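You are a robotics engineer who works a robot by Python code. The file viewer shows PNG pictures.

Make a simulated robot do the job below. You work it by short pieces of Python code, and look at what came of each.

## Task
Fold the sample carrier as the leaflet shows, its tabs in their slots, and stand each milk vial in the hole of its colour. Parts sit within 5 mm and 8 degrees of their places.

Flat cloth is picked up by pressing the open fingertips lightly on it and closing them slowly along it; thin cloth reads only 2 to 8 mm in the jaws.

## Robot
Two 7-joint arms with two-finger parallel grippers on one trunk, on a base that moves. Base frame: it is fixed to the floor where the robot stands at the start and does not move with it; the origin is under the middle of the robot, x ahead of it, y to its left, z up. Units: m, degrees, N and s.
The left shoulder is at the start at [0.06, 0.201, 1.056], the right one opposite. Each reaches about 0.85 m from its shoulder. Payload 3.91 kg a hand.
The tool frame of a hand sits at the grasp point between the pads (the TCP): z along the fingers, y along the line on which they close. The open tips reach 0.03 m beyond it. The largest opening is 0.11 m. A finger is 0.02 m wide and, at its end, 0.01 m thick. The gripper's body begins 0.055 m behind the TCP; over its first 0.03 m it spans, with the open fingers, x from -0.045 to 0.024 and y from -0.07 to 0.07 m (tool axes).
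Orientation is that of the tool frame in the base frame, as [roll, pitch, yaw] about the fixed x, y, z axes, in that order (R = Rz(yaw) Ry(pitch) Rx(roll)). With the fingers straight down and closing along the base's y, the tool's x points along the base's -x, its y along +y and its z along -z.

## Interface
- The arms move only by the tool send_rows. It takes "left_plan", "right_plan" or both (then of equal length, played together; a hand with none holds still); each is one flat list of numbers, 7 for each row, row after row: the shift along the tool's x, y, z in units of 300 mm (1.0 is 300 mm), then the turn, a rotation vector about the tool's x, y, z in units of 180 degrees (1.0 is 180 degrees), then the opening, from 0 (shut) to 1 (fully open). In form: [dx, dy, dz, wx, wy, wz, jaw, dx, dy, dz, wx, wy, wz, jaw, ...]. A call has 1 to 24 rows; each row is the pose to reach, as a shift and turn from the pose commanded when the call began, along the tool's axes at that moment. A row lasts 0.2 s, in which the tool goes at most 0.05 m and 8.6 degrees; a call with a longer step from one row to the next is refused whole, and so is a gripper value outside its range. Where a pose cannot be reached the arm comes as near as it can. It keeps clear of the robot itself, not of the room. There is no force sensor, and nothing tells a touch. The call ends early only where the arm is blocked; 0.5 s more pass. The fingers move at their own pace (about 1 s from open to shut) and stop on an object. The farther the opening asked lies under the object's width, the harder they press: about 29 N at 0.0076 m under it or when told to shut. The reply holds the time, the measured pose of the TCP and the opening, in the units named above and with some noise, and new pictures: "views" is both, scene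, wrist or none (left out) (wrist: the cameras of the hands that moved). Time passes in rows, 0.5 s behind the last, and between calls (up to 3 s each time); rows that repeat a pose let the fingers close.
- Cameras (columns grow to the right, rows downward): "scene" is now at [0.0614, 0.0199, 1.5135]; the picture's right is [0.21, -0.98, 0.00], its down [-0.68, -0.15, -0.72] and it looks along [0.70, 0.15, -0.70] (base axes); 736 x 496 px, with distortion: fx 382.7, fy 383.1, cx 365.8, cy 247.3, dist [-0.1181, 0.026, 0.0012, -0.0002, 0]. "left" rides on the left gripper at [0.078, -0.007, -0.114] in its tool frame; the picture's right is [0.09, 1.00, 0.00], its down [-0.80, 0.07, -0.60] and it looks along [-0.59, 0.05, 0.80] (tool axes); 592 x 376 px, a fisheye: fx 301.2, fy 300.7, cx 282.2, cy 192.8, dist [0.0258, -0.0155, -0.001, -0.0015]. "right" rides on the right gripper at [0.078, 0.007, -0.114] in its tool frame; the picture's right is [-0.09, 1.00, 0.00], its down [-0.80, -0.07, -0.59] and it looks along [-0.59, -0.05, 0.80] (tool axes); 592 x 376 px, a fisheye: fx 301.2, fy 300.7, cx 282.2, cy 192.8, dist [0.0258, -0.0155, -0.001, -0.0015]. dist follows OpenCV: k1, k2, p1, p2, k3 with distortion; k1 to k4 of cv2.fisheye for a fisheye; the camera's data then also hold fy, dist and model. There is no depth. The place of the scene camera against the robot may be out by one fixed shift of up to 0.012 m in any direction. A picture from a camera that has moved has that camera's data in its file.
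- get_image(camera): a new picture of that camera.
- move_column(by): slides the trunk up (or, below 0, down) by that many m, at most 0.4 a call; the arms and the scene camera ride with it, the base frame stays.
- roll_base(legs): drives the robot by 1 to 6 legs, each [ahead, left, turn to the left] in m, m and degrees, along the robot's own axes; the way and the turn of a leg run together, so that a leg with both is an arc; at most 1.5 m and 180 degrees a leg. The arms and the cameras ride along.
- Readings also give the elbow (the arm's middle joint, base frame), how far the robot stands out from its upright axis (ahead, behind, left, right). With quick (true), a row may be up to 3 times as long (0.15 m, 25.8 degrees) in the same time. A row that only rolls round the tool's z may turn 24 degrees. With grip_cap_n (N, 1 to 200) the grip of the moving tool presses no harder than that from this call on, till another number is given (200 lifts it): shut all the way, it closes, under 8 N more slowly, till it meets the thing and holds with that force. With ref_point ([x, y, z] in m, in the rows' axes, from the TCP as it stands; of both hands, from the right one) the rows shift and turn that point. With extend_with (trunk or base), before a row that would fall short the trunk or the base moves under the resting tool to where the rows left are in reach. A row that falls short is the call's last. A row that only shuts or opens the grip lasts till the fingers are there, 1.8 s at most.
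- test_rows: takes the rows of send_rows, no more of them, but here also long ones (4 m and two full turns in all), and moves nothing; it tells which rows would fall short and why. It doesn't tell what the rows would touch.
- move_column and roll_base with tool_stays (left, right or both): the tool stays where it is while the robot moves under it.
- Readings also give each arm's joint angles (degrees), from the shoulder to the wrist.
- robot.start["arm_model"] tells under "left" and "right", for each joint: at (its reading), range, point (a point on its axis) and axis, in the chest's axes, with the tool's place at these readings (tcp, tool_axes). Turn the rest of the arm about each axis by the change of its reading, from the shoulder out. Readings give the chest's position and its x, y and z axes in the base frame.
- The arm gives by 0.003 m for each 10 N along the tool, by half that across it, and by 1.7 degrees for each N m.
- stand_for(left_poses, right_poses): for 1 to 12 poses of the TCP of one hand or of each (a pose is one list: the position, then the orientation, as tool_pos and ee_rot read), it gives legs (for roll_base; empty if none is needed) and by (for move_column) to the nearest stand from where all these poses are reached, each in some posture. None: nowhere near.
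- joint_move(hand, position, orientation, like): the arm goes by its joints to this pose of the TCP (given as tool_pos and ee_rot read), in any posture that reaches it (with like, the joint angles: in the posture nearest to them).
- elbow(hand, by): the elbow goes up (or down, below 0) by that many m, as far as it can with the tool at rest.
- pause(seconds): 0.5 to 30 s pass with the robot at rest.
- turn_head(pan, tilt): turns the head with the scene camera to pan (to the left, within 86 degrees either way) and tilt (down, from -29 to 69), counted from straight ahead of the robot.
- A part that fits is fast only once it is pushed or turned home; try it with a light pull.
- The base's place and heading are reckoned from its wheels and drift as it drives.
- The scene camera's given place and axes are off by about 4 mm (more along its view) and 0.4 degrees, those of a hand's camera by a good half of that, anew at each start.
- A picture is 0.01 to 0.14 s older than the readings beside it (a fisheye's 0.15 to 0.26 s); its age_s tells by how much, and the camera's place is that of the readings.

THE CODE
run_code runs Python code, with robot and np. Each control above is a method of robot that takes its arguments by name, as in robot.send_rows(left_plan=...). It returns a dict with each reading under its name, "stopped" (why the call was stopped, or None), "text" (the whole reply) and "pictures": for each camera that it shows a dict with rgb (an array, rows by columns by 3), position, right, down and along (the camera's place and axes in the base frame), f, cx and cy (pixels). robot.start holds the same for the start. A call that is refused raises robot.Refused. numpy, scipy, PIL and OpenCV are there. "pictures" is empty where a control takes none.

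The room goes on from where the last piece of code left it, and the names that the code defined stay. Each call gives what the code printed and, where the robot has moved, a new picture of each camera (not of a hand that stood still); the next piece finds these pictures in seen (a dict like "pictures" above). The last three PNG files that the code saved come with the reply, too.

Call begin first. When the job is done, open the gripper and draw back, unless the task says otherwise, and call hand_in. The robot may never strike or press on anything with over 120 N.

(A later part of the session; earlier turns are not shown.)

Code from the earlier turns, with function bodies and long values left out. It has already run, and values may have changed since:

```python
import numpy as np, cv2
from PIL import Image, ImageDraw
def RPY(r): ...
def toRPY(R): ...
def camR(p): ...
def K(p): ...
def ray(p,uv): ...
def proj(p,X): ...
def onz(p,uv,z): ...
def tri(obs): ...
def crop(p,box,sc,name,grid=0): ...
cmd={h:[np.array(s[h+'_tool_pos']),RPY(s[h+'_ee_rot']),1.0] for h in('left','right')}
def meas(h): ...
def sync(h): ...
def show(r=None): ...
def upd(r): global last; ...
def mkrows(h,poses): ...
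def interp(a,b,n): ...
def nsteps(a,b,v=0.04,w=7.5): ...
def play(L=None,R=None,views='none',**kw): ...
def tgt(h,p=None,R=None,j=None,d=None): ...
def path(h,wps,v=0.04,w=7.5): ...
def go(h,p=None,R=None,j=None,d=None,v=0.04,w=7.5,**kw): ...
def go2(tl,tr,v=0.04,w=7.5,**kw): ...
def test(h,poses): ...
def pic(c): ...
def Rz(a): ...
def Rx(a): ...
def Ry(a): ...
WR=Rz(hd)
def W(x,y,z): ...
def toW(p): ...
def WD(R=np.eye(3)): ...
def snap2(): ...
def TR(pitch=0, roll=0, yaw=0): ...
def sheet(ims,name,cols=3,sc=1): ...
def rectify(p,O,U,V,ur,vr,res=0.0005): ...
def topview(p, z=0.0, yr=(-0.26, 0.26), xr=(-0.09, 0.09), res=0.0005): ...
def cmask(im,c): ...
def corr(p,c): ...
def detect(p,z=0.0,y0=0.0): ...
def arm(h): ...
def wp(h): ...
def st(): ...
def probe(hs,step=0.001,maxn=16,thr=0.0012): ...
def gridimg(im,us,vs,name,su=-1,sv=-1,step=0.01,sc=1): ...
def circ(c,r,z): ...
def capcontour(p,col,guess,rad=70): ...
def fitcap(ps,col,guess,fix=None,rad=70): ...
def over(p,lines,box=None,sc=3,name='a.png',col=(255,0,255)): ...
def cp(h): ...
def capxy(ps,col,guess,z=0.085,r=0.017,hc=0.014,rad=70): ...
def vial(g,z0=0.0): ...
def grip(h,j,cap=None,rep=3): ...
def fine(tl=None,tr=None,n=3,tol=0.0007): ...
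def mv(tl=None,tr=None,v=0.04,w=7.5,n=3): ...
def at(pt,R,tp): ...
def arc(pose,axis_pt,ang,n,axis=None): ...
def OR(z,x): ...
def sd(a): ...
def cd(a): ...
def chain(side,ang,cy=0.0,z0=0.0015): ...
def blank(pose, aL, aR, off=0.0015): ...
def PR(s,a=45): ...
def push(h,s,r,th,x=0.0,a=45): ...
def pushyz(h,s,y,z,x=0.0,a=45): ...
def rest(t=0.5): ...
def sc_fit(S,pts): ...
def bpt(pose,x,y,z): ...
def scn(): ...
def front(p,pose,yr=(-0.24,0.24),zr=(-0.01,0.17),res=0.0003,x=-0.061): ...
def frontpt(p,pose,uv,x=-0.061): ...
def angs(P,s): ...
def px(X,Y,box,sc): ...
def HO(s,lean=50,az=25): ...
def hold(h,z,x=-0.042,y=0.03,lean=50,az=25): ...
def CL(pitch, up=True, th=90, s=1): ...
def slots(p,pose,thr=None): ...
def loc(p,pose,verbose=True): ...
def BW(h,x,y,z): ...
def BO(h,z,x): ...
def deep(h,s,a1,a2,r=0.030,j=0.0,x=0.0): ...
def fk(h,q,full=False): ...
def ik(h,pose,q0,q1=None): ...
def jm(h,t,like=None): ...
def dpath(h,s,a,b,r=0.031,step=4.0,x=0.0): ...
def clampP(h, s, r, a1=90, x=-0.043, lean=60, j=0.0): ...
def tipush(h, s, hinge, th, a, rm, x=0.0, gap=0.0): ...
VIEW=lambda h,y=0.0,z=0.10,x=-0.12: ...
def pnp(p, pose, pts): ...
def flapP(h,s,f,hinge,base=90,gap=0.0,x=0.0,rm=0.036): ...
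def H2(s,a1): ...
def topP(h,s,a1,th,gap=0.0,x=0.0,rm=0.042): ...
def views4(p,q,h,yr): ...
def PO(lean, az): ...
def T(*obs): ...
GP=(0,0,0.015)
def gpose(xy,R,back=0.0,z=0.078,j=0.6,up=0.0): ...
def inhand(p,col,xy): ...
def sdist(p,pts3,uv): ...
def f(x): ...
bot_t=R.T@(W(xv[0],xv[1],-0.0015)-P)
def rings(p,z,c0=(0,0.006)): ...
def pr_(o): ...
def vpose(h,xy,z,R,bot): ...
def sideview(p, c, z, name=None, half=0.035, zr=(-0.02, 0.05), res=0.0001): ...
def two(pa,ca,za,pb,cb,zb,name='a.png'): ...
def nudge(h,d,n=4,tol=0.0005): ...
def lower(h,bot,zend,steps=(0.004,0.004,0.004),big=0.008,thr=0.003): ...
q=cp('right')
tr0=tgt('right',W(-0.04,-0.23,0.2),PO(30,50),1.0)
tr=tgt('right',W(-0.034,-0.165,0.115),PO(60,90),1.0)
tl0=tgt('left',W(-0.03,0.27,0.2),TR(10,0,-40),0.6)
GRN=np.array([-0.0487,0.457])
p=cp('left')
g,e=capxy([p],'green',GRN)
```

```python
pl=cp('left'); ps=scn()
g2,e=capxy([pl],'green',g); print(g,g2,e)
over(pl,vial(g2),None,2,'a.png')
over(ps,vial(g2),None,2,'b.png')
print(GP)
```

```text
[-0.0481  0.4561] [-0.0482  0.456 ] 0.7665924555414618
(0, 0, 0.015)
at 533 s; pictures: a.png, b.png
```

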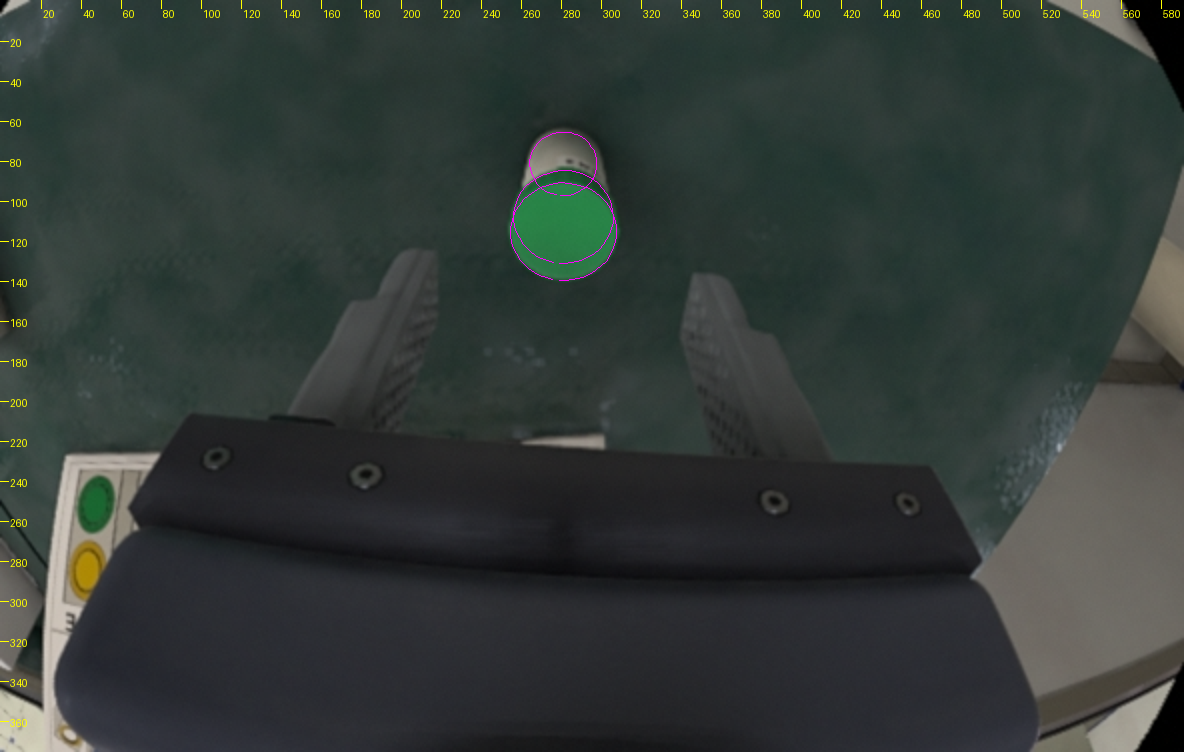

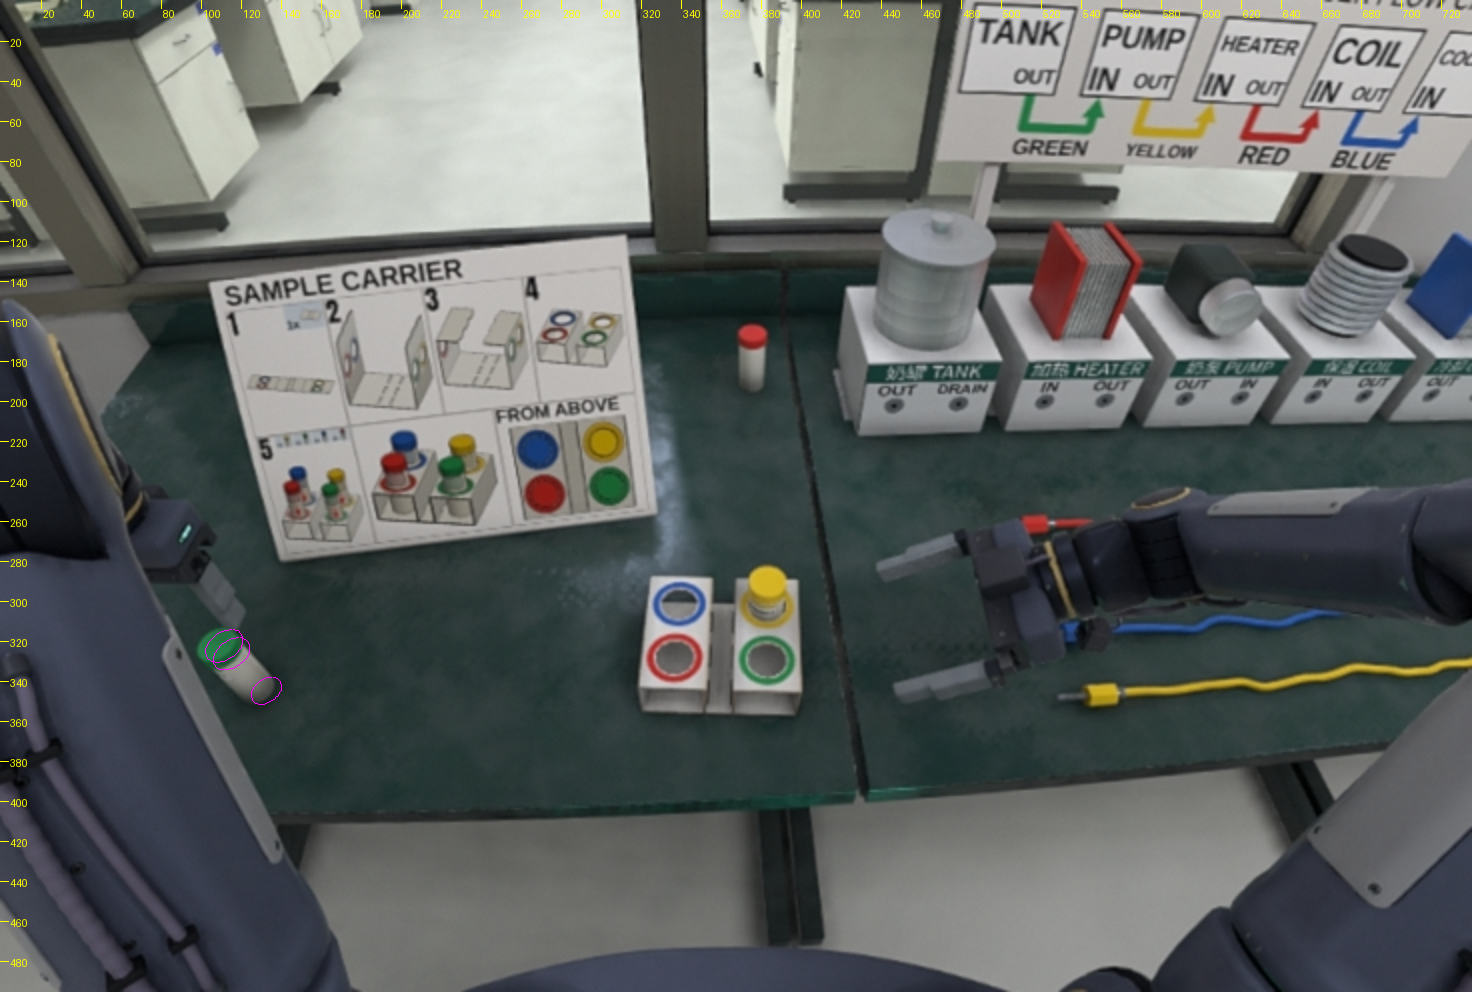

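```python
g=g2
mv((W(g[0],g[1],0.115),TR(),0.6),None,v=0.02)
mv((W(g[0],g[1],0.092),TR(),0.6),None,v=0.01)
pl=cp('left'); g3,e=capxy([pl],'green',g); print(g3,e)
over(pl,vial(g3),(180,60,400,260),4,'a.png'); st()
```

```text
[-0.0486  0.4552] 1.058844523013008
left W [-47.  458.1  92. ] err [1.2 2.1 0. ] rot err [-0.1  0.1 -0. ] open 0.0661 q [-9.6, 33.6, -61.4, 94.9, 18.3, 53.9, -52.6]
right W [ -34.8 -164.7  114.6] err [-0.8  0.3 -0.4] rot err [0.  0.2 0. ] open 0.1095 q [28.1, 30.0, 11.9, 110.4, 37.9, 59.7, -132.2]
t 537.6 None
at 538 s; pictures: scene, left, a.png
```

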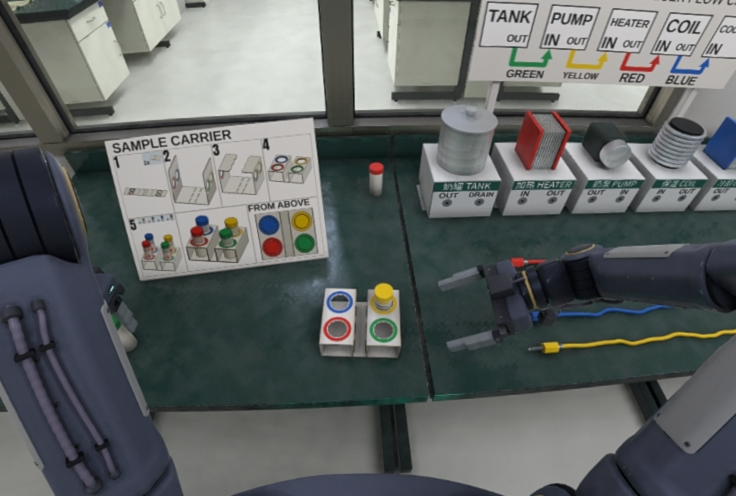

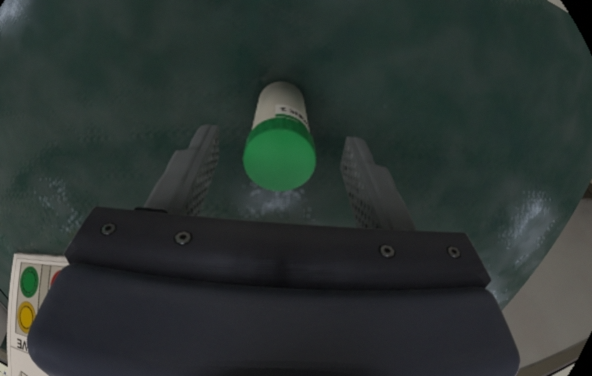

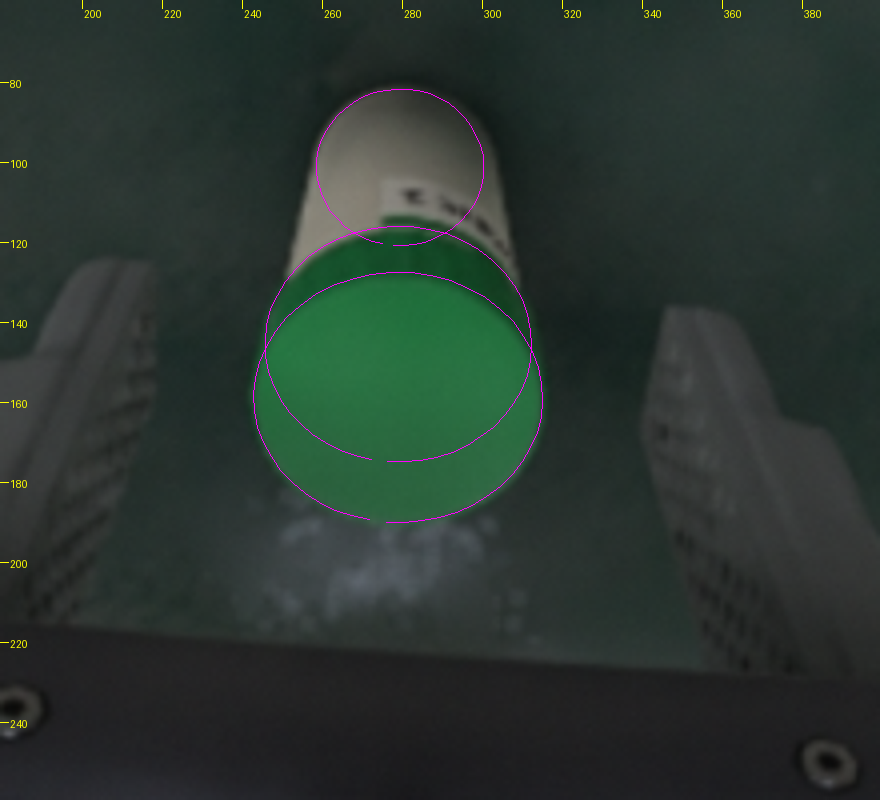

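```python
P,R=meas('left'); d=np.r_[g3-toW(P)[:2],-0.002]; print(d)
nudge('left',d); st()
grip('left',0.38,rep=3)
grip('left',0,cap=15,rep=6); st()
pl=cp('left'); g4,e=capxy([pl],'green',g3); print(g4,e)
P,R=meas('left'); botG=R.T@(W(g4[0],g4[1],0.0)-P); print(botG)
go('left',d=[0,0,0.03],v=0.01)
pl=cp('left'); P,R=meas('left'); b=toW(P+R@botG)
over(pl,vial(b[:2],b[2]),(180,60,400,260),4,'a.png'); st()
```

```text
[-0.0017 -0.0029 -0.002 ]
left W [-48.  453.9  89.2] err [ 2.   0.1 -0.2] rot err [-0.1  0.1 -0. ] open 0.0661 q [-10.1, 33.4, -61.4, 95.7, 18.2, 53.3, -52.4]
right W [ -34.8 -164.7  114.7] err [-0.8  0.3 -0.3] rot err [0.  0.2 0. ] open 0.1095 q [28.1, 30.0, 11.9, 110.4, 37.9, 59.7, -132.2]
t 539.8 None
left W [-48.3 454.4  89.3] err [ 1.7  0.6 -0.1] rot err [-0.1  0.1 -0. ] open 0.033 q [-10.0, 33.4, -61.4, 95.6, 18.1, 53.3, -52.4]
right W [ -34.8 -164.7  114.7] err [-0.8  0.3 -0.3] rot err [0.  0.2 0. ] open 0.1095 q [28.1, 30.0, 11.9, 110.4, 37.9, 59.7, -132.2]
t 543.4 None
[-0.0499  0.4528] 1.1489709813294005
[ 0.0015 -0.0015  0.0893]
left W [-49.1 453.1 121. ] err [ 0.8 -0.8  1.6] rot err [-0.   0.1  0.1] open 0.033 q [-13.7, 30.3, -63.9, 94.5, 14.9, 57.2, -50.0]
right W [ -34.8 -164.7  114.6] err [-0.8  0.3 -0.4] rot err [0.  0.2 0. ] open 0.1095 q [28.1, 30.0, 11.9, 110.4, 37.9, 59.7, -132.2]
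t 544.4 None
at 544 s; pictures: scene, left, a.png
```

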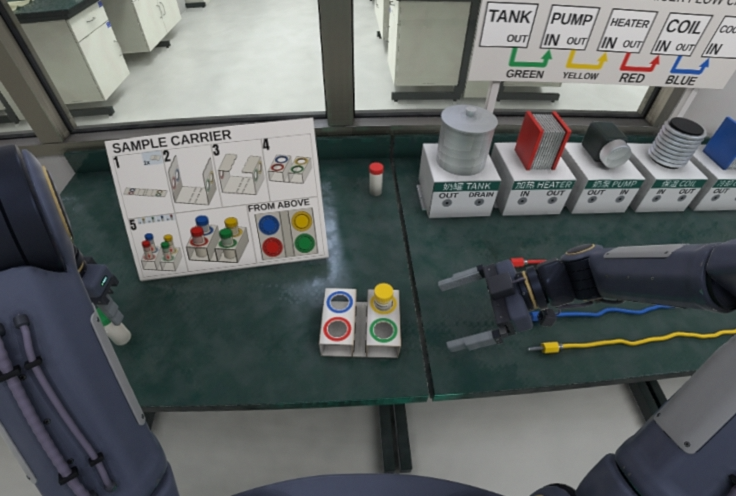

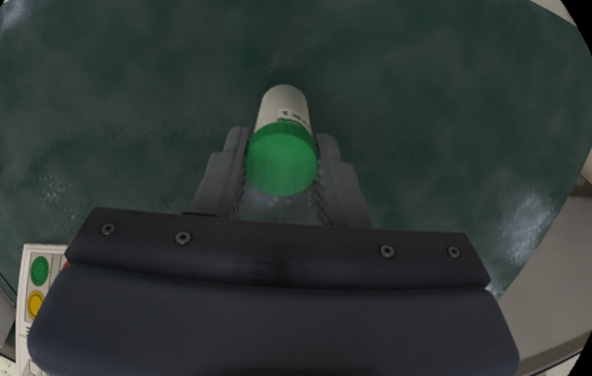

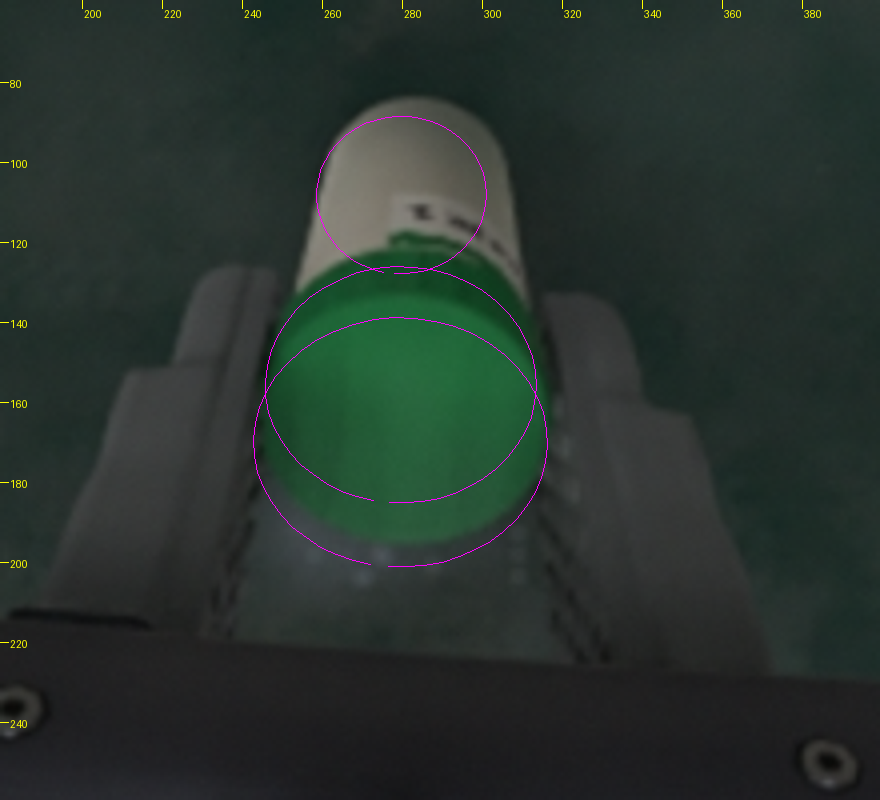

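```python
for i in range(3):
    pl=cp('left'); P,R=pl['tool']; b=toW(P+R@botG)
    g5,e=capxy([pl],'green',b[:2],z=b[2]+0.085); print(g5,e,b, R.T@(W(g5[0],g5[1],b[2])-P), R.T@(pl['position']-P))
over(pl,vial(g5,b[2]),(180,60,400,260),4,'a.png')
```

```text
[-0.0538  0.452 ] 1.873402072107248 [-0.0507  0.4516  0.0317] [ 0.0045 -0.0011  0.0893] [ 0.0754 -0.0076 -0.1136]
[-0.0538  0.452 ] 1.869713110460472 [-0.0507  0.4516  0.0317] [ 0.0045 -0.0011  0.0893] [ 0.0754 -0.0076 -0.1136]
[-0.0538  0.4519] 1.840974650738835 [-0.0507  0.4516  0.0317] [ 0.0045 -0.0012  0.0893] [ 0.0754 -0.0076 -0.1136]
at 544 s; pictures: a.png
```

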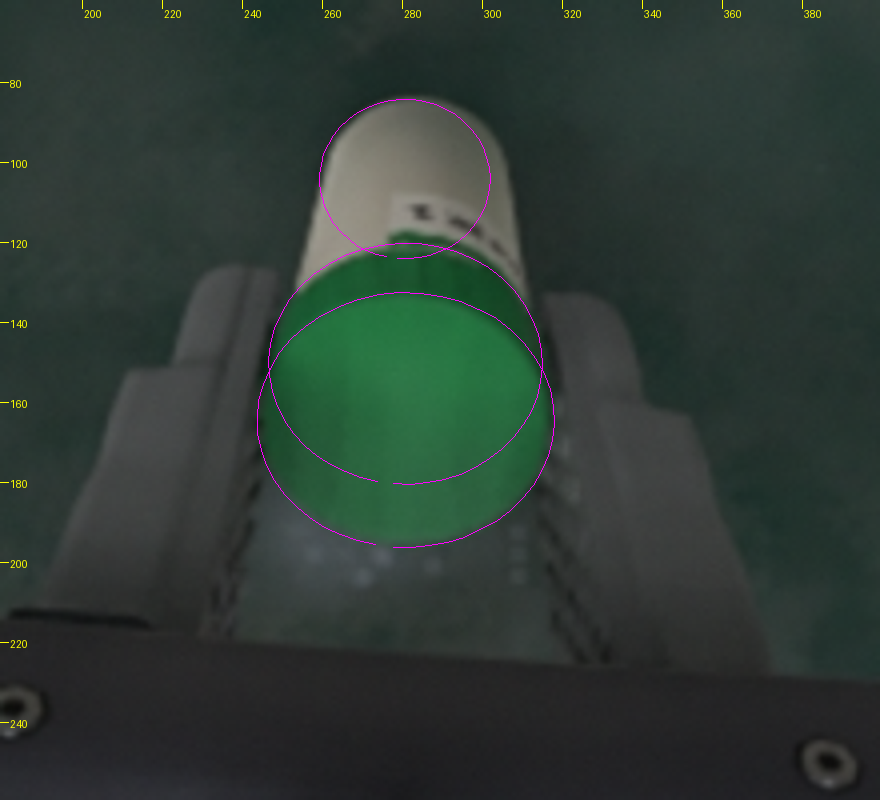

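```python
botG=np.array([0.003,-0.0005,0.091])
hg=(-0.034,-0.036)
t1=vpose('left',(-0.05,0.44),0.11,TR(),botG); t2=vpose('left',hg,0.11,TR(),botG); t3=vpose('left',hg,0.0,TR(),botG)
print(test('left',[t1,t2,t3]))
sync('left')
play(L=path('left',[t1,t2],v=0.025))
mv(vpose('left',hg,0.068,TR(),botG),None,v=0.012)
st()
pl=cp('left'); pr=cp('right')
two(pl,hg,0.048,pr,hg,0.0465)
```

```text
every row is in reach
left W [-32.8 -35.5 158.1] err [-1.8 -0.  -0.9] rot err [-0.5 -0.2 -0.6] open 0.033 q [-74.2, 51.4, -58.5, 93.6, 26.5, 65.5, 10.9]
right W [ -33.7 -165.3  115.1] err [ 0.3 -0.3  0.1] rot err [ 0.   0.2 -0.1] open 0.1095 q [28.1, 29.9, 11.9, 110.3, 37.9, 59.7, -132.1]
t 553.2 None
u [ 0.09 -1.  ] [ 1.   -0.03]
at 553 s; pictures: scene, left, a.png
```

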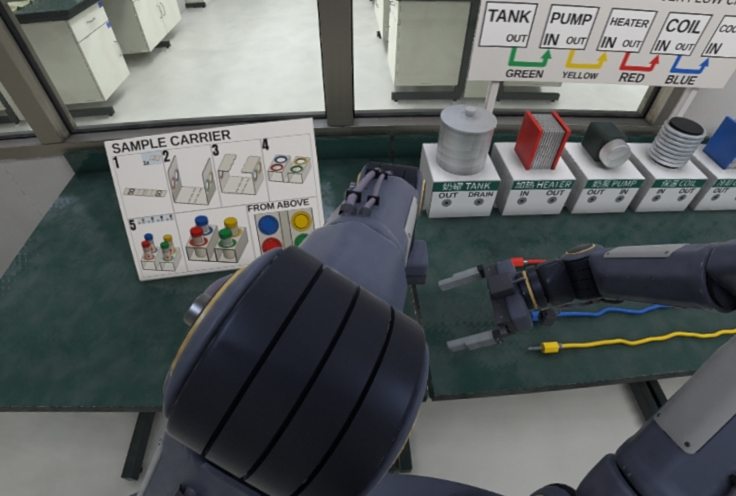

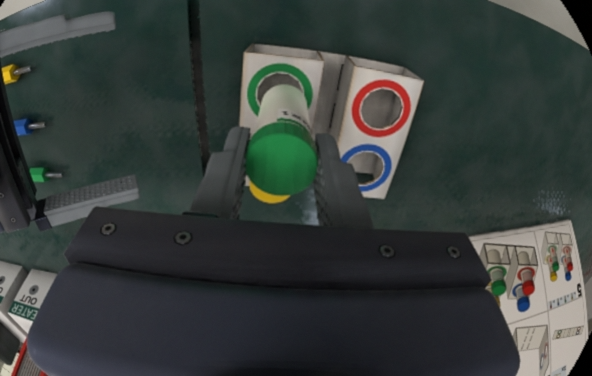

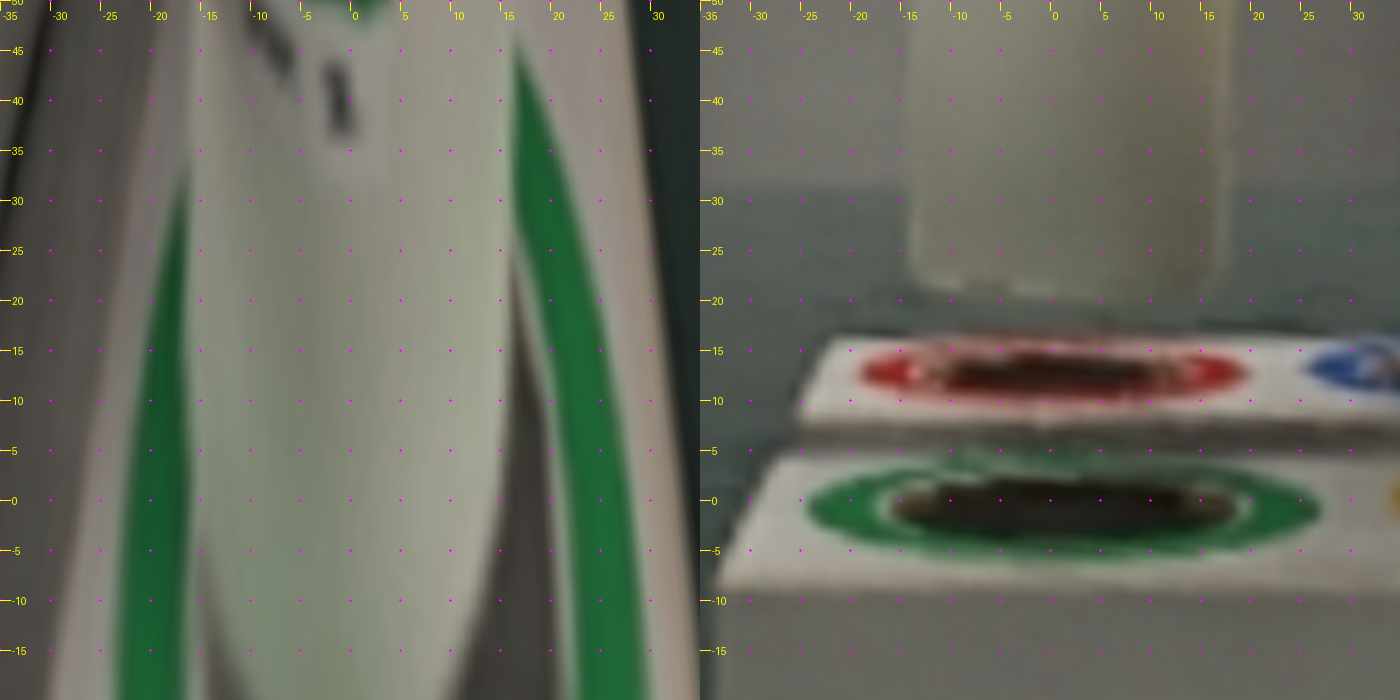

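```python
print(rings(pl,0.048))
nudge('left',(-0.0002,-0.0027,-0.016)); st()
pl=cp('left'); pr=cp('right')
two(pl,hg,0.048,pr,hg,0.0465)
crop(pl,(220,40,350,150),7,'b.png',grid=10)
```

```text
{'blue': (np.float64(0.027102093407863), np.float64(0.04236873225745027), np.float64(0.02465487489033211), 391), 'red': (np.float64(-0.030660992809739527), np.float64(0.0442876451661728), np.float64(0.02502435455560134), 570), 'green': (np.float64(-0.03351025884514608), np.float64(-0.03876852973776087), np.float64(0.02441395244537262), 348)}
left W [-32.8 -36.6 142. ] err [0.8 1.2 0.1] rot err [-0.3 -0.2 -0.4] open 0.033 q [-74.0, 53.2, -58.4, 94.9, 28.5, 63.5, 9.7]
right W [ -33.7 -165.3  115.1] err [ 0.3 -0.3  0.1] rot err [ 0.   0.2 -0.1] open 0.1095 q [28.1, 29.9, 11.9, 110.3, 37.9, 59.7, -132.1]
t 556.2 None
u [ 0.12 -0.99] [ 1.   -0.03]
at 556 s; pictures: scene, left, a.png, b.png
```

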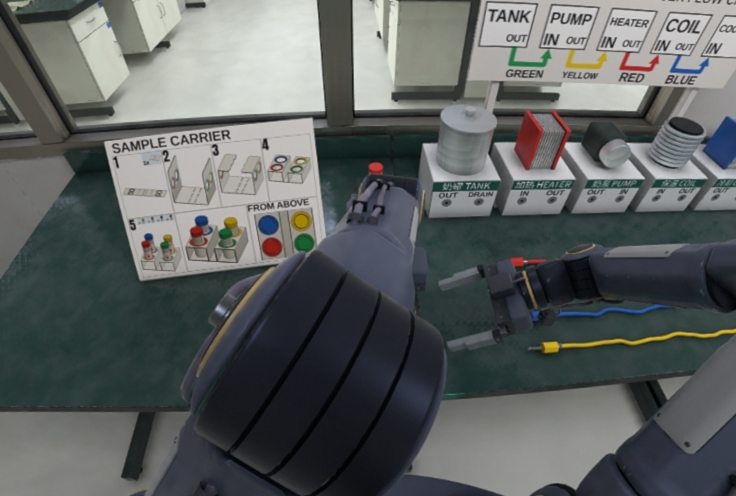

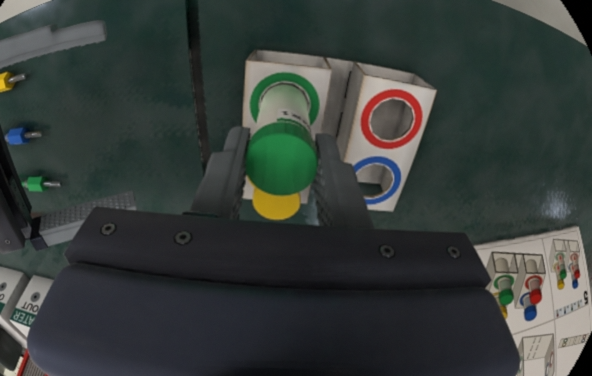

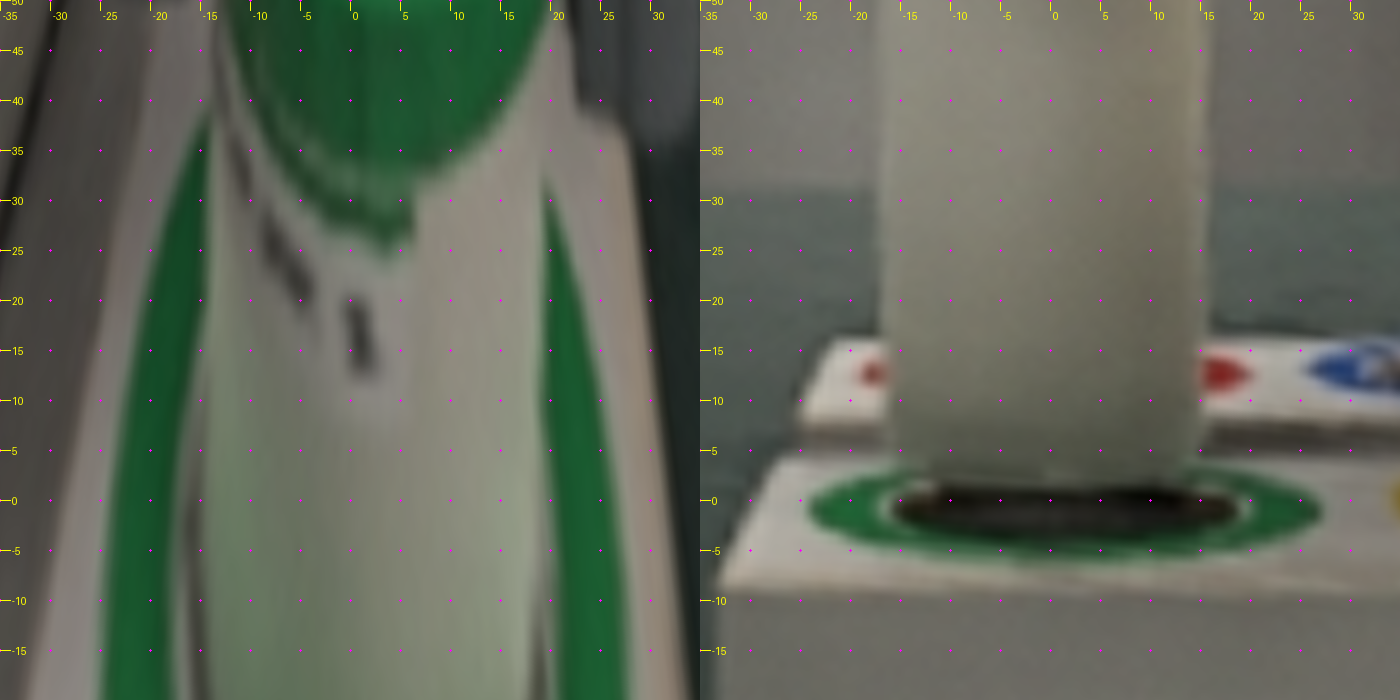

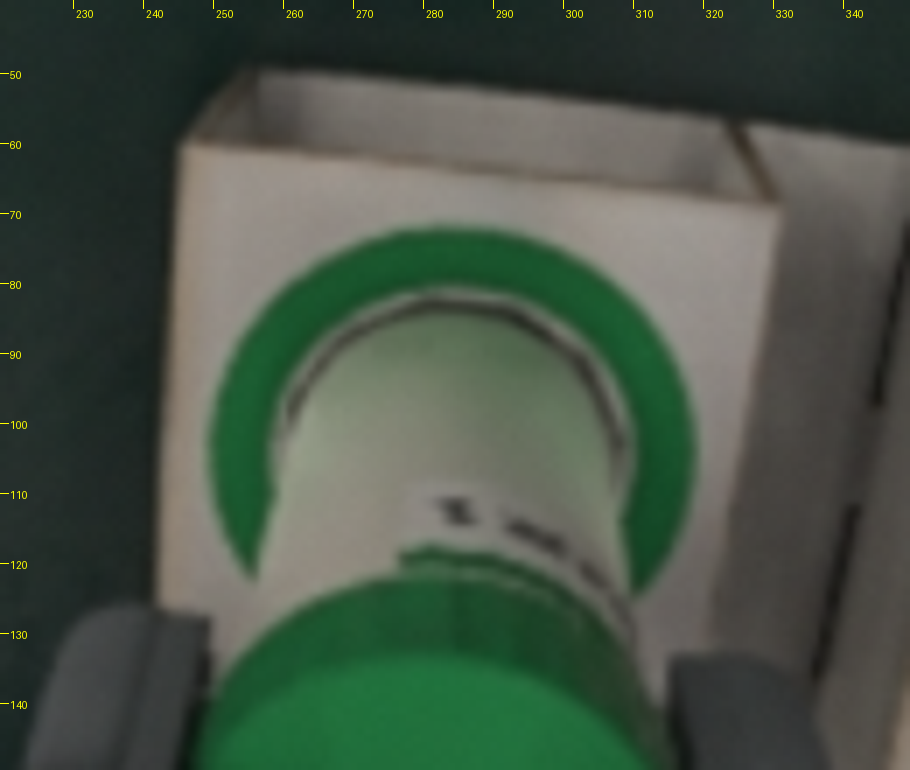

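```python
go('left',d=WR@np.array([0.002,0.0004,0]),v=0.002); st()
pl=cp('left'); pr=cp('right')
two(pl,hg,0.048,pr,hg,0.0465)
```

```text
left W [-30.6 -36.1 141.7] err [ 1.   1.3 -0.2] rot err [-0.3 -0.2 -0.4] open 0.033 q [-73.7, 53.2, -58.3, 94.8, 28.5, 63.4, 9.5]
right W [ -33.6 -165.3  115.1] err [ 0.4 -0.3  0.1] rot err [ 0.   0.2 -0.1] open 0.1095 q [28.1, 29.9, 11.9, 110.3, 37.9, 59.7, -132.1]
t 557.0 None
u [ 0.1 -1. ] [ 1.   -0.03]
at 557 s; pictures: scene, a.png
```

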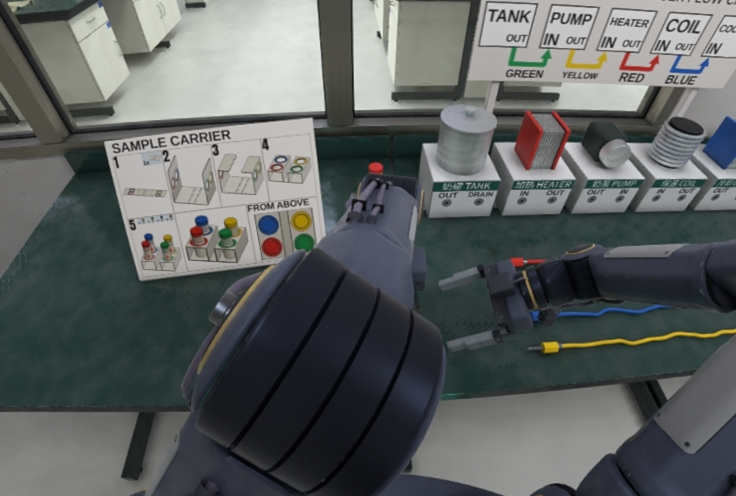

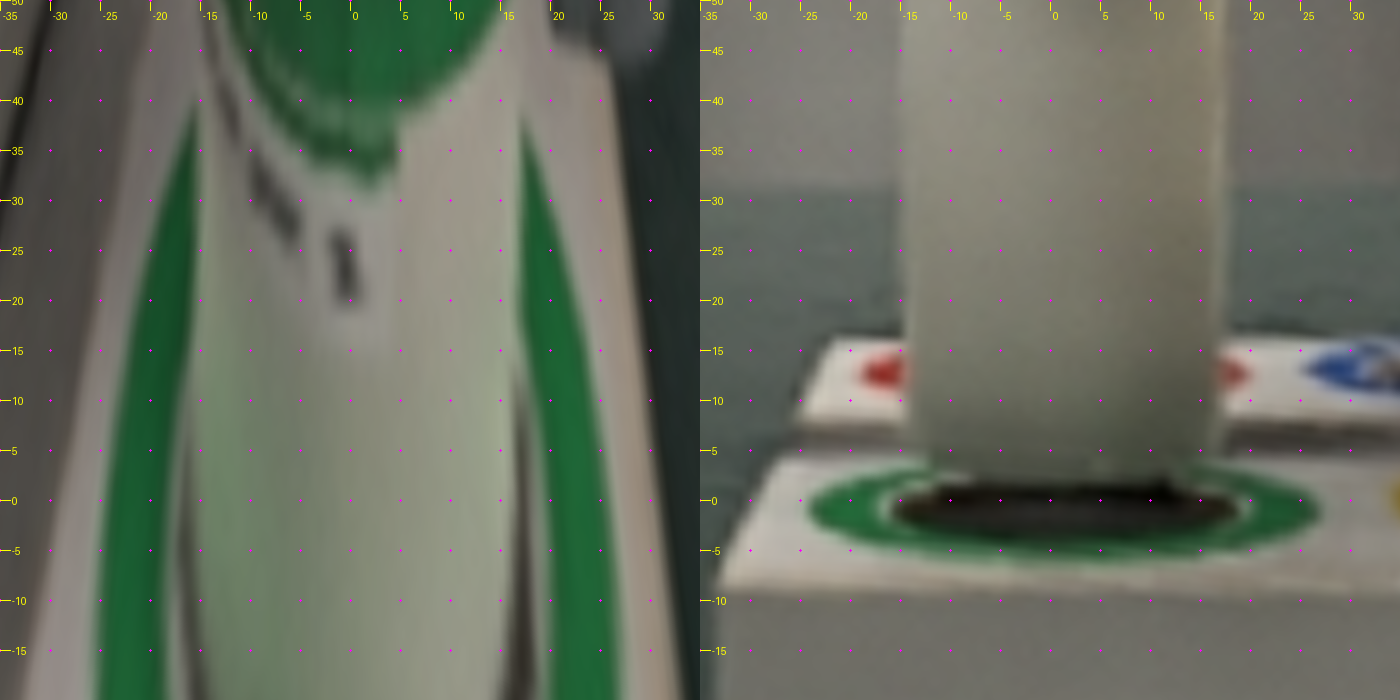

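```python
ok=lower('left',botG,0.03); print(ok)
pl=cp('left'); pr=cp('right')
two(pl,hg,0.048,pr,hg,0.0465)
```

```text
bottom [-34.1 -38.2  48.8] lag 2.1
bottom [-34.4 -38.4  43.5] lag 0.8
bottom [-33.7 -38.2  39. ] lag 0.3
bottom [-33.9 -39.6  37.8] lag 1.1
bottom [-32.9 -38.8  34.7] lag 0.0
bottom [-34.3 -38.2  32.6] lag -0.1
bottom [-32.6 -38.1  31.2] lag 0.5
bottom [-34.8 -37.8  31.1] lag 1.1
True
u [ 0.1  -0.99] [ 1.   -0.03]
at 562 s; pictures: scene, left, a.png
```

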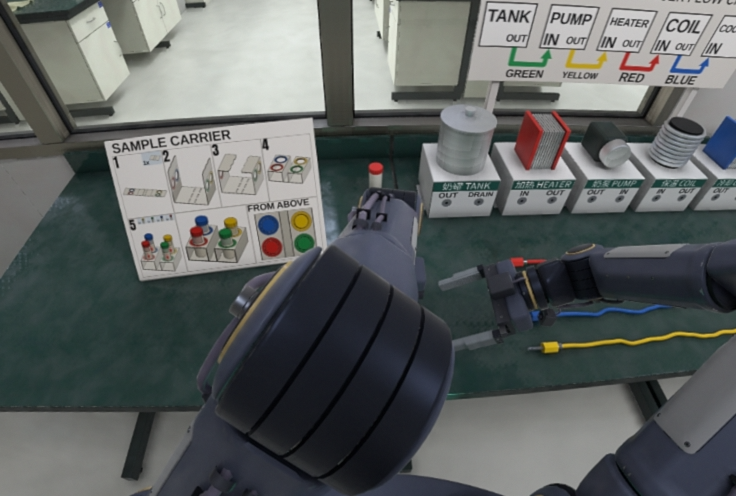

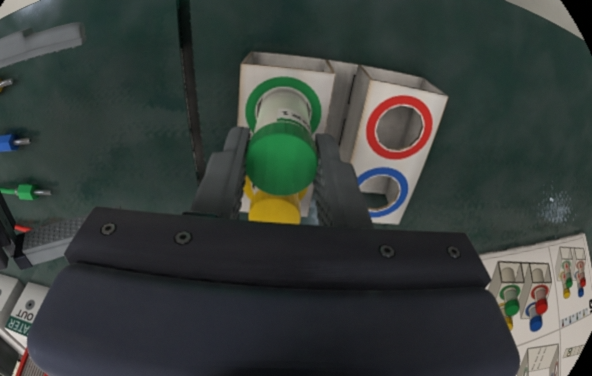

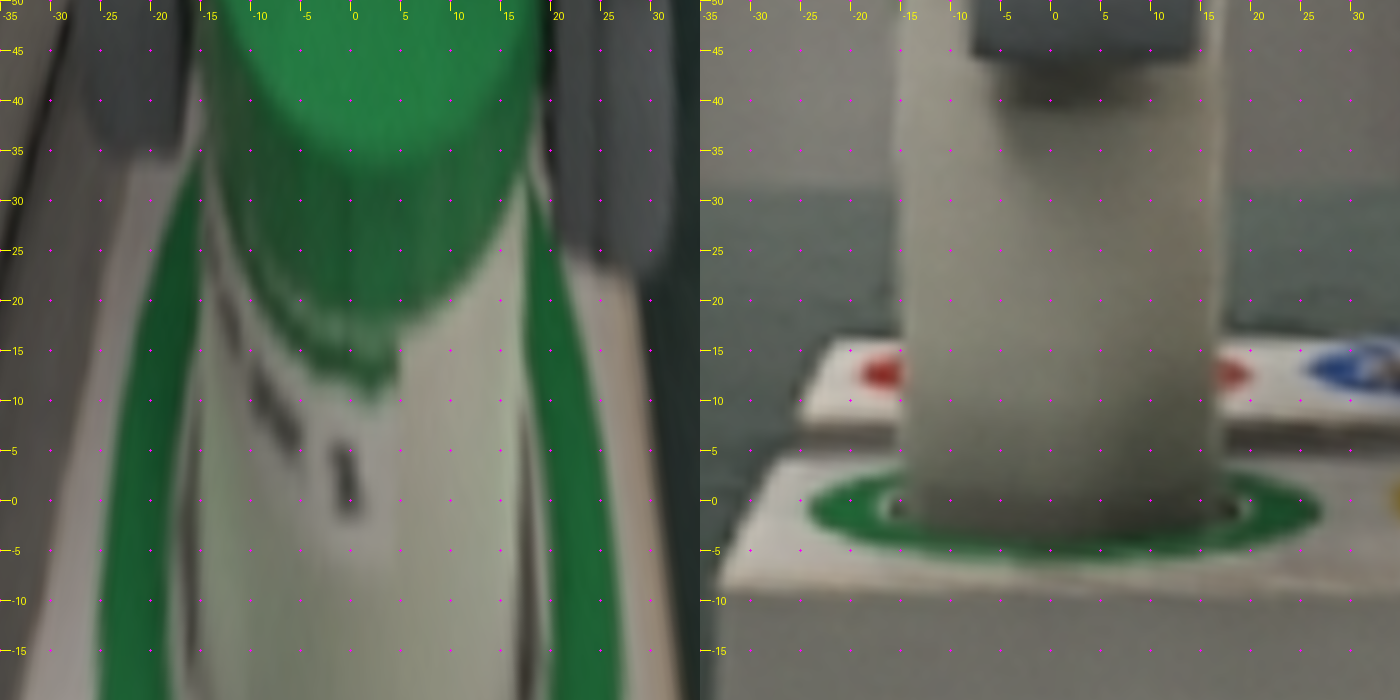

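```python
ok=lower('left',botG,0.003,steps=(0.007,0.007,0.006)); print(ok)
pl=cp('left'); pr=cp('right')
a,ua=sideview(pr,(-0.005,-0.037),0.0465,half=0.06,zr=(-0.015,0.055),res=0.0001); Image.fromarray(a).save('a.png')
```

```text
bottom [-34.1 -39.2  24. ] lag -0.1
bottom [-35.7 -38.9  16.9] lag -0.2
bottom [-34.7 -39.4  11.8] lag 0.7
bottom [-34.4 -37.6   8.3] lag -0.8
bottom [-33.8 -37.6   7.3] lag 0.2
bottom [-32.9 -39.5   5.4] lag 0.3
bottom [-32.8 -39.4   1.8] lag -1.3
True
at 567 s; pictures: scene, left, a.png
```

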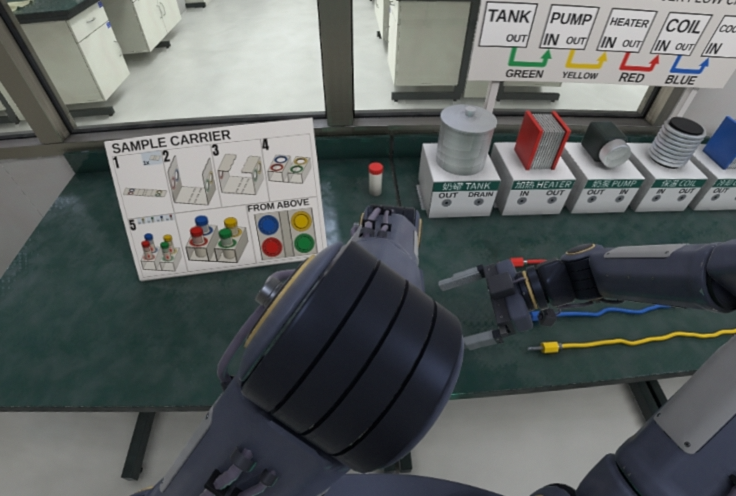

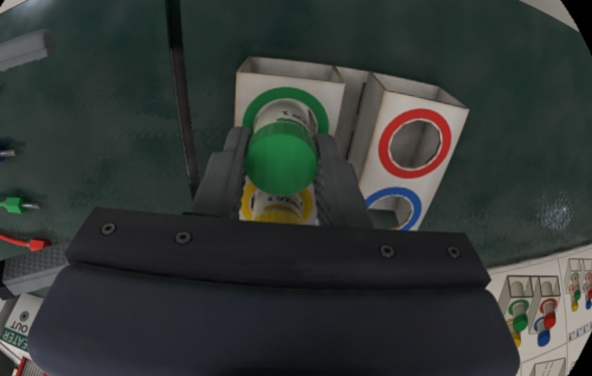

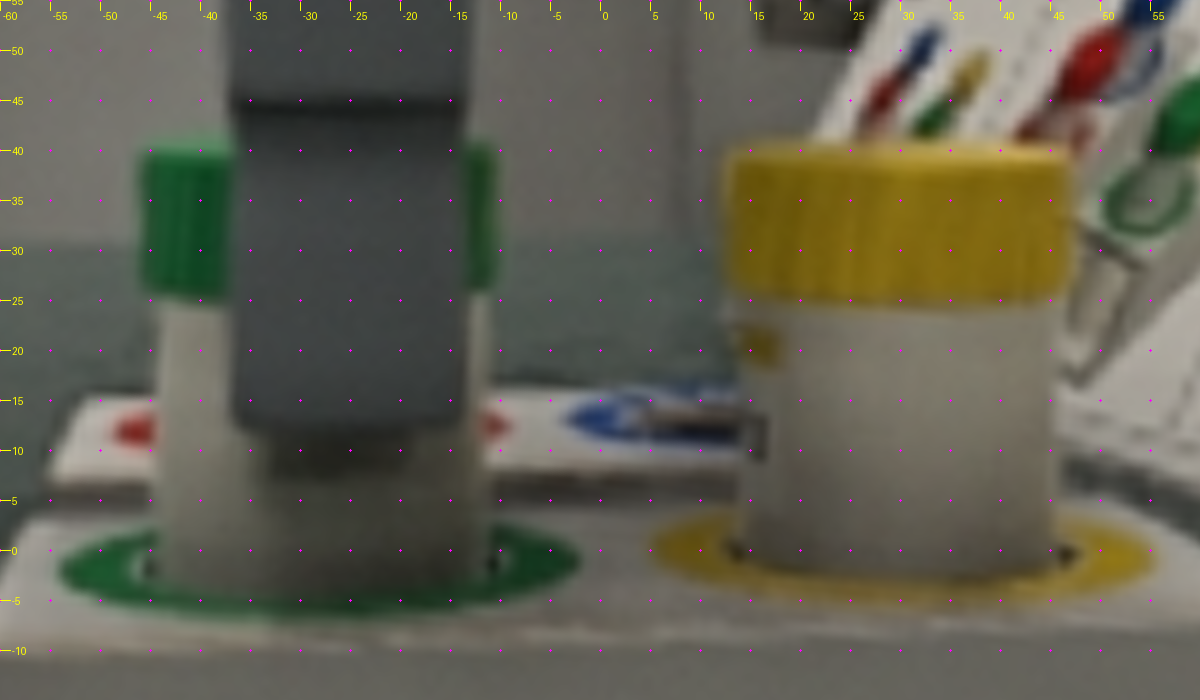

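```python
go('left',d=[0,0,-0.0013],v=0.001); st()
grip('left',0.5,rep=4)
go('left',d=[0,0,0.09],v=0.015)
pl=cp('left'); pr=cp('right')
a,ua=sideview(pr,(-0.005,-0.037),0.0465,half=0.06,zr=(-0.015,0.055),res=0.0001); Image.fromarray(a).save('a.png'); st()
```

```text
left W [-30.1 -38.1  92.8] err [ 1.5 -0.7  0.9] rot err [-0.3 -0.2 -0.4] open 0.033 q [-70.6, 57.0, -54.0, 97.7, 31.3, 56.1, 7.8]
right W [ -33.7 -165.3  115.1] err [ 0.3 -0.3  0.1] rot err [ 0.   0.2 -0.1] open 0.1095 q [28.1, 29.9, 11.9, 110.3, 37.9, 59.7, -132.1]
t 567.6 None
left W [-31.7 -35.1 181.8] err [-0.1  2.3 -0.1] rot err [-0.3 -0.1 -0.4] open 0.0549 q [-75.4, 50.2, -60.3, 91.4, 25.5, 69.3, 11.8]
right W [ -33.6 -165.3  115.1] err [ 0.4 -0.3  0.1] rot err [ 0.   0.2 -0.1] open 0.1095 q [28.1, 29.9, 11.9, 110.3, 37.9, 59.8, -132.1]
t 571.0 None
at 571 s; pictures: scene, left, a.png
```

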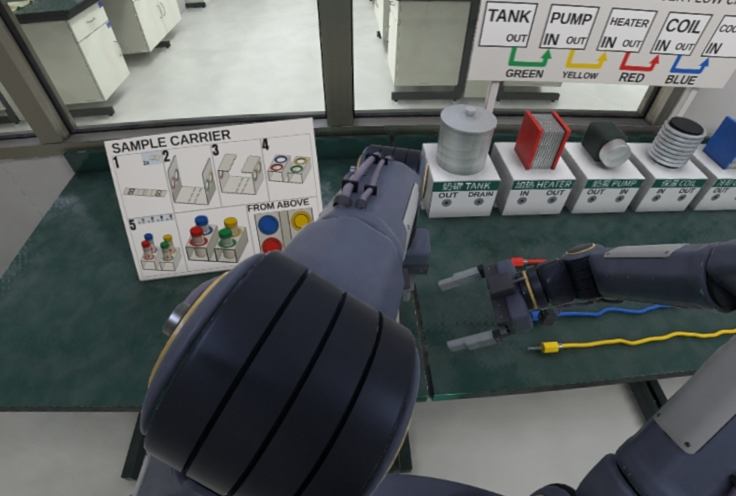

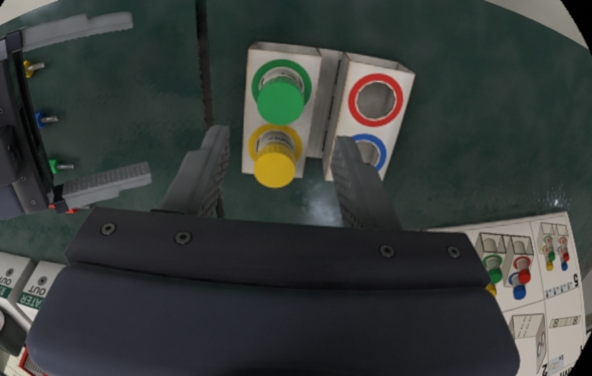

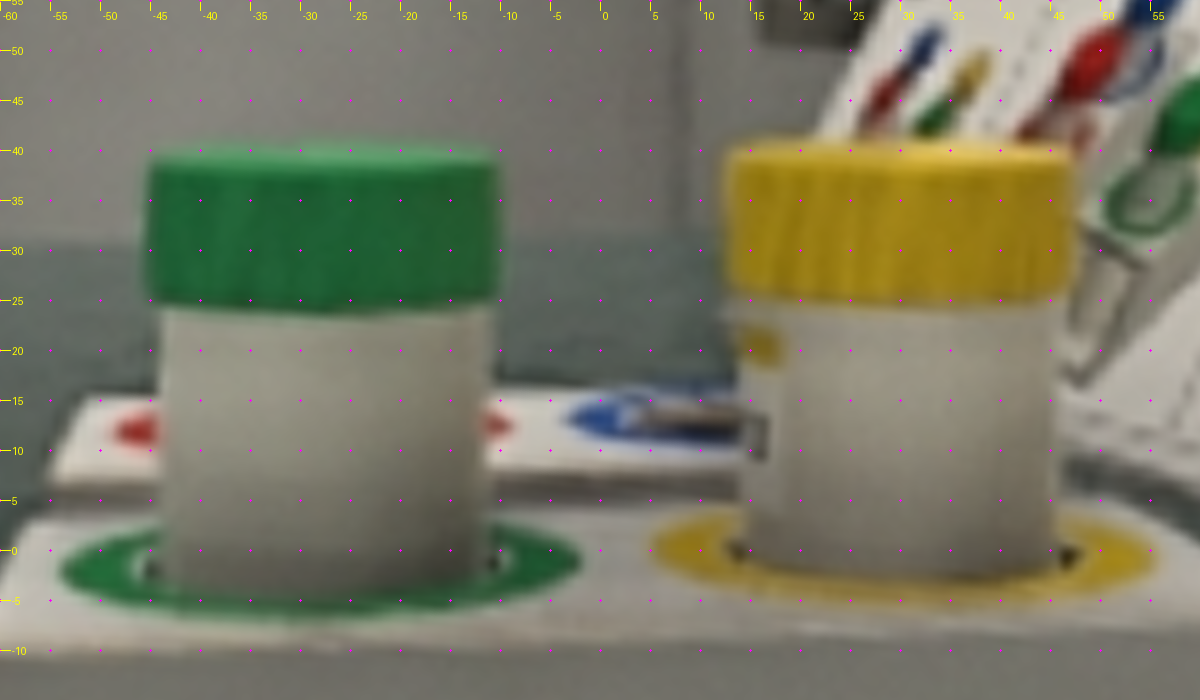

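```python
tl=(W(-0.033,0.19,0.125),PO(60,-90),1.0)
wp=[(W(-0.04,0.2,0.2),TR(),0.5),(W(-0.04,0.24,0.2),PO(40,-90),1.0),tl]
print(test('left',wp))
sync('left'); play(L=path('left',wp,v=0.035)); st()
rd=(0.403,-0.027)
for lean,az in [(60,15),(60,5),(50,15),(55,10),(65,10)]:
    R=PO(lean,az)
    print(lean,az,test('right',[(W(0.1,-0.12,0.2),R,0.6),gpose(rd,R,0.08),gpose(rd,R),gpose(rd,R,up=0.1),gpose((-0.033,0.047),R,up=0.1),gpose((-0.033,0.047),R)]))
```

```text
every row is in reach
left W [-31.5 188.5 124.9] err [ 1.5 -1.5 -0.1] rot err [0.4 0.1 0.2] open 0.1096 q [-6.6, 34.1, -40.5, 105.7, 54.0, 82.7, -148.2]
right W [ -34.8 -164.1  116. ] err [-0.8  0.9  1. ] rot err [ 0.   0.2 -0.1] open 0.1095 q [28.1, 29.8, 11.9, 110.3, 37.9, 59.8, -132.0]
t 576.7 None
60 15 every row is in reach
60 5 every row is in reach
50 15 right hand would fall short: row 5 (row 5: the arm would meet the robot's body; short by 0.04 m and 0.0 degrees; another posture of the arm reaches the last pose; with extend_with the robot looks for a place from which the rows are in reach)
55 10 every row is in reach
65 10 every row is in reach
at 577 s; pictures: scene, left
```

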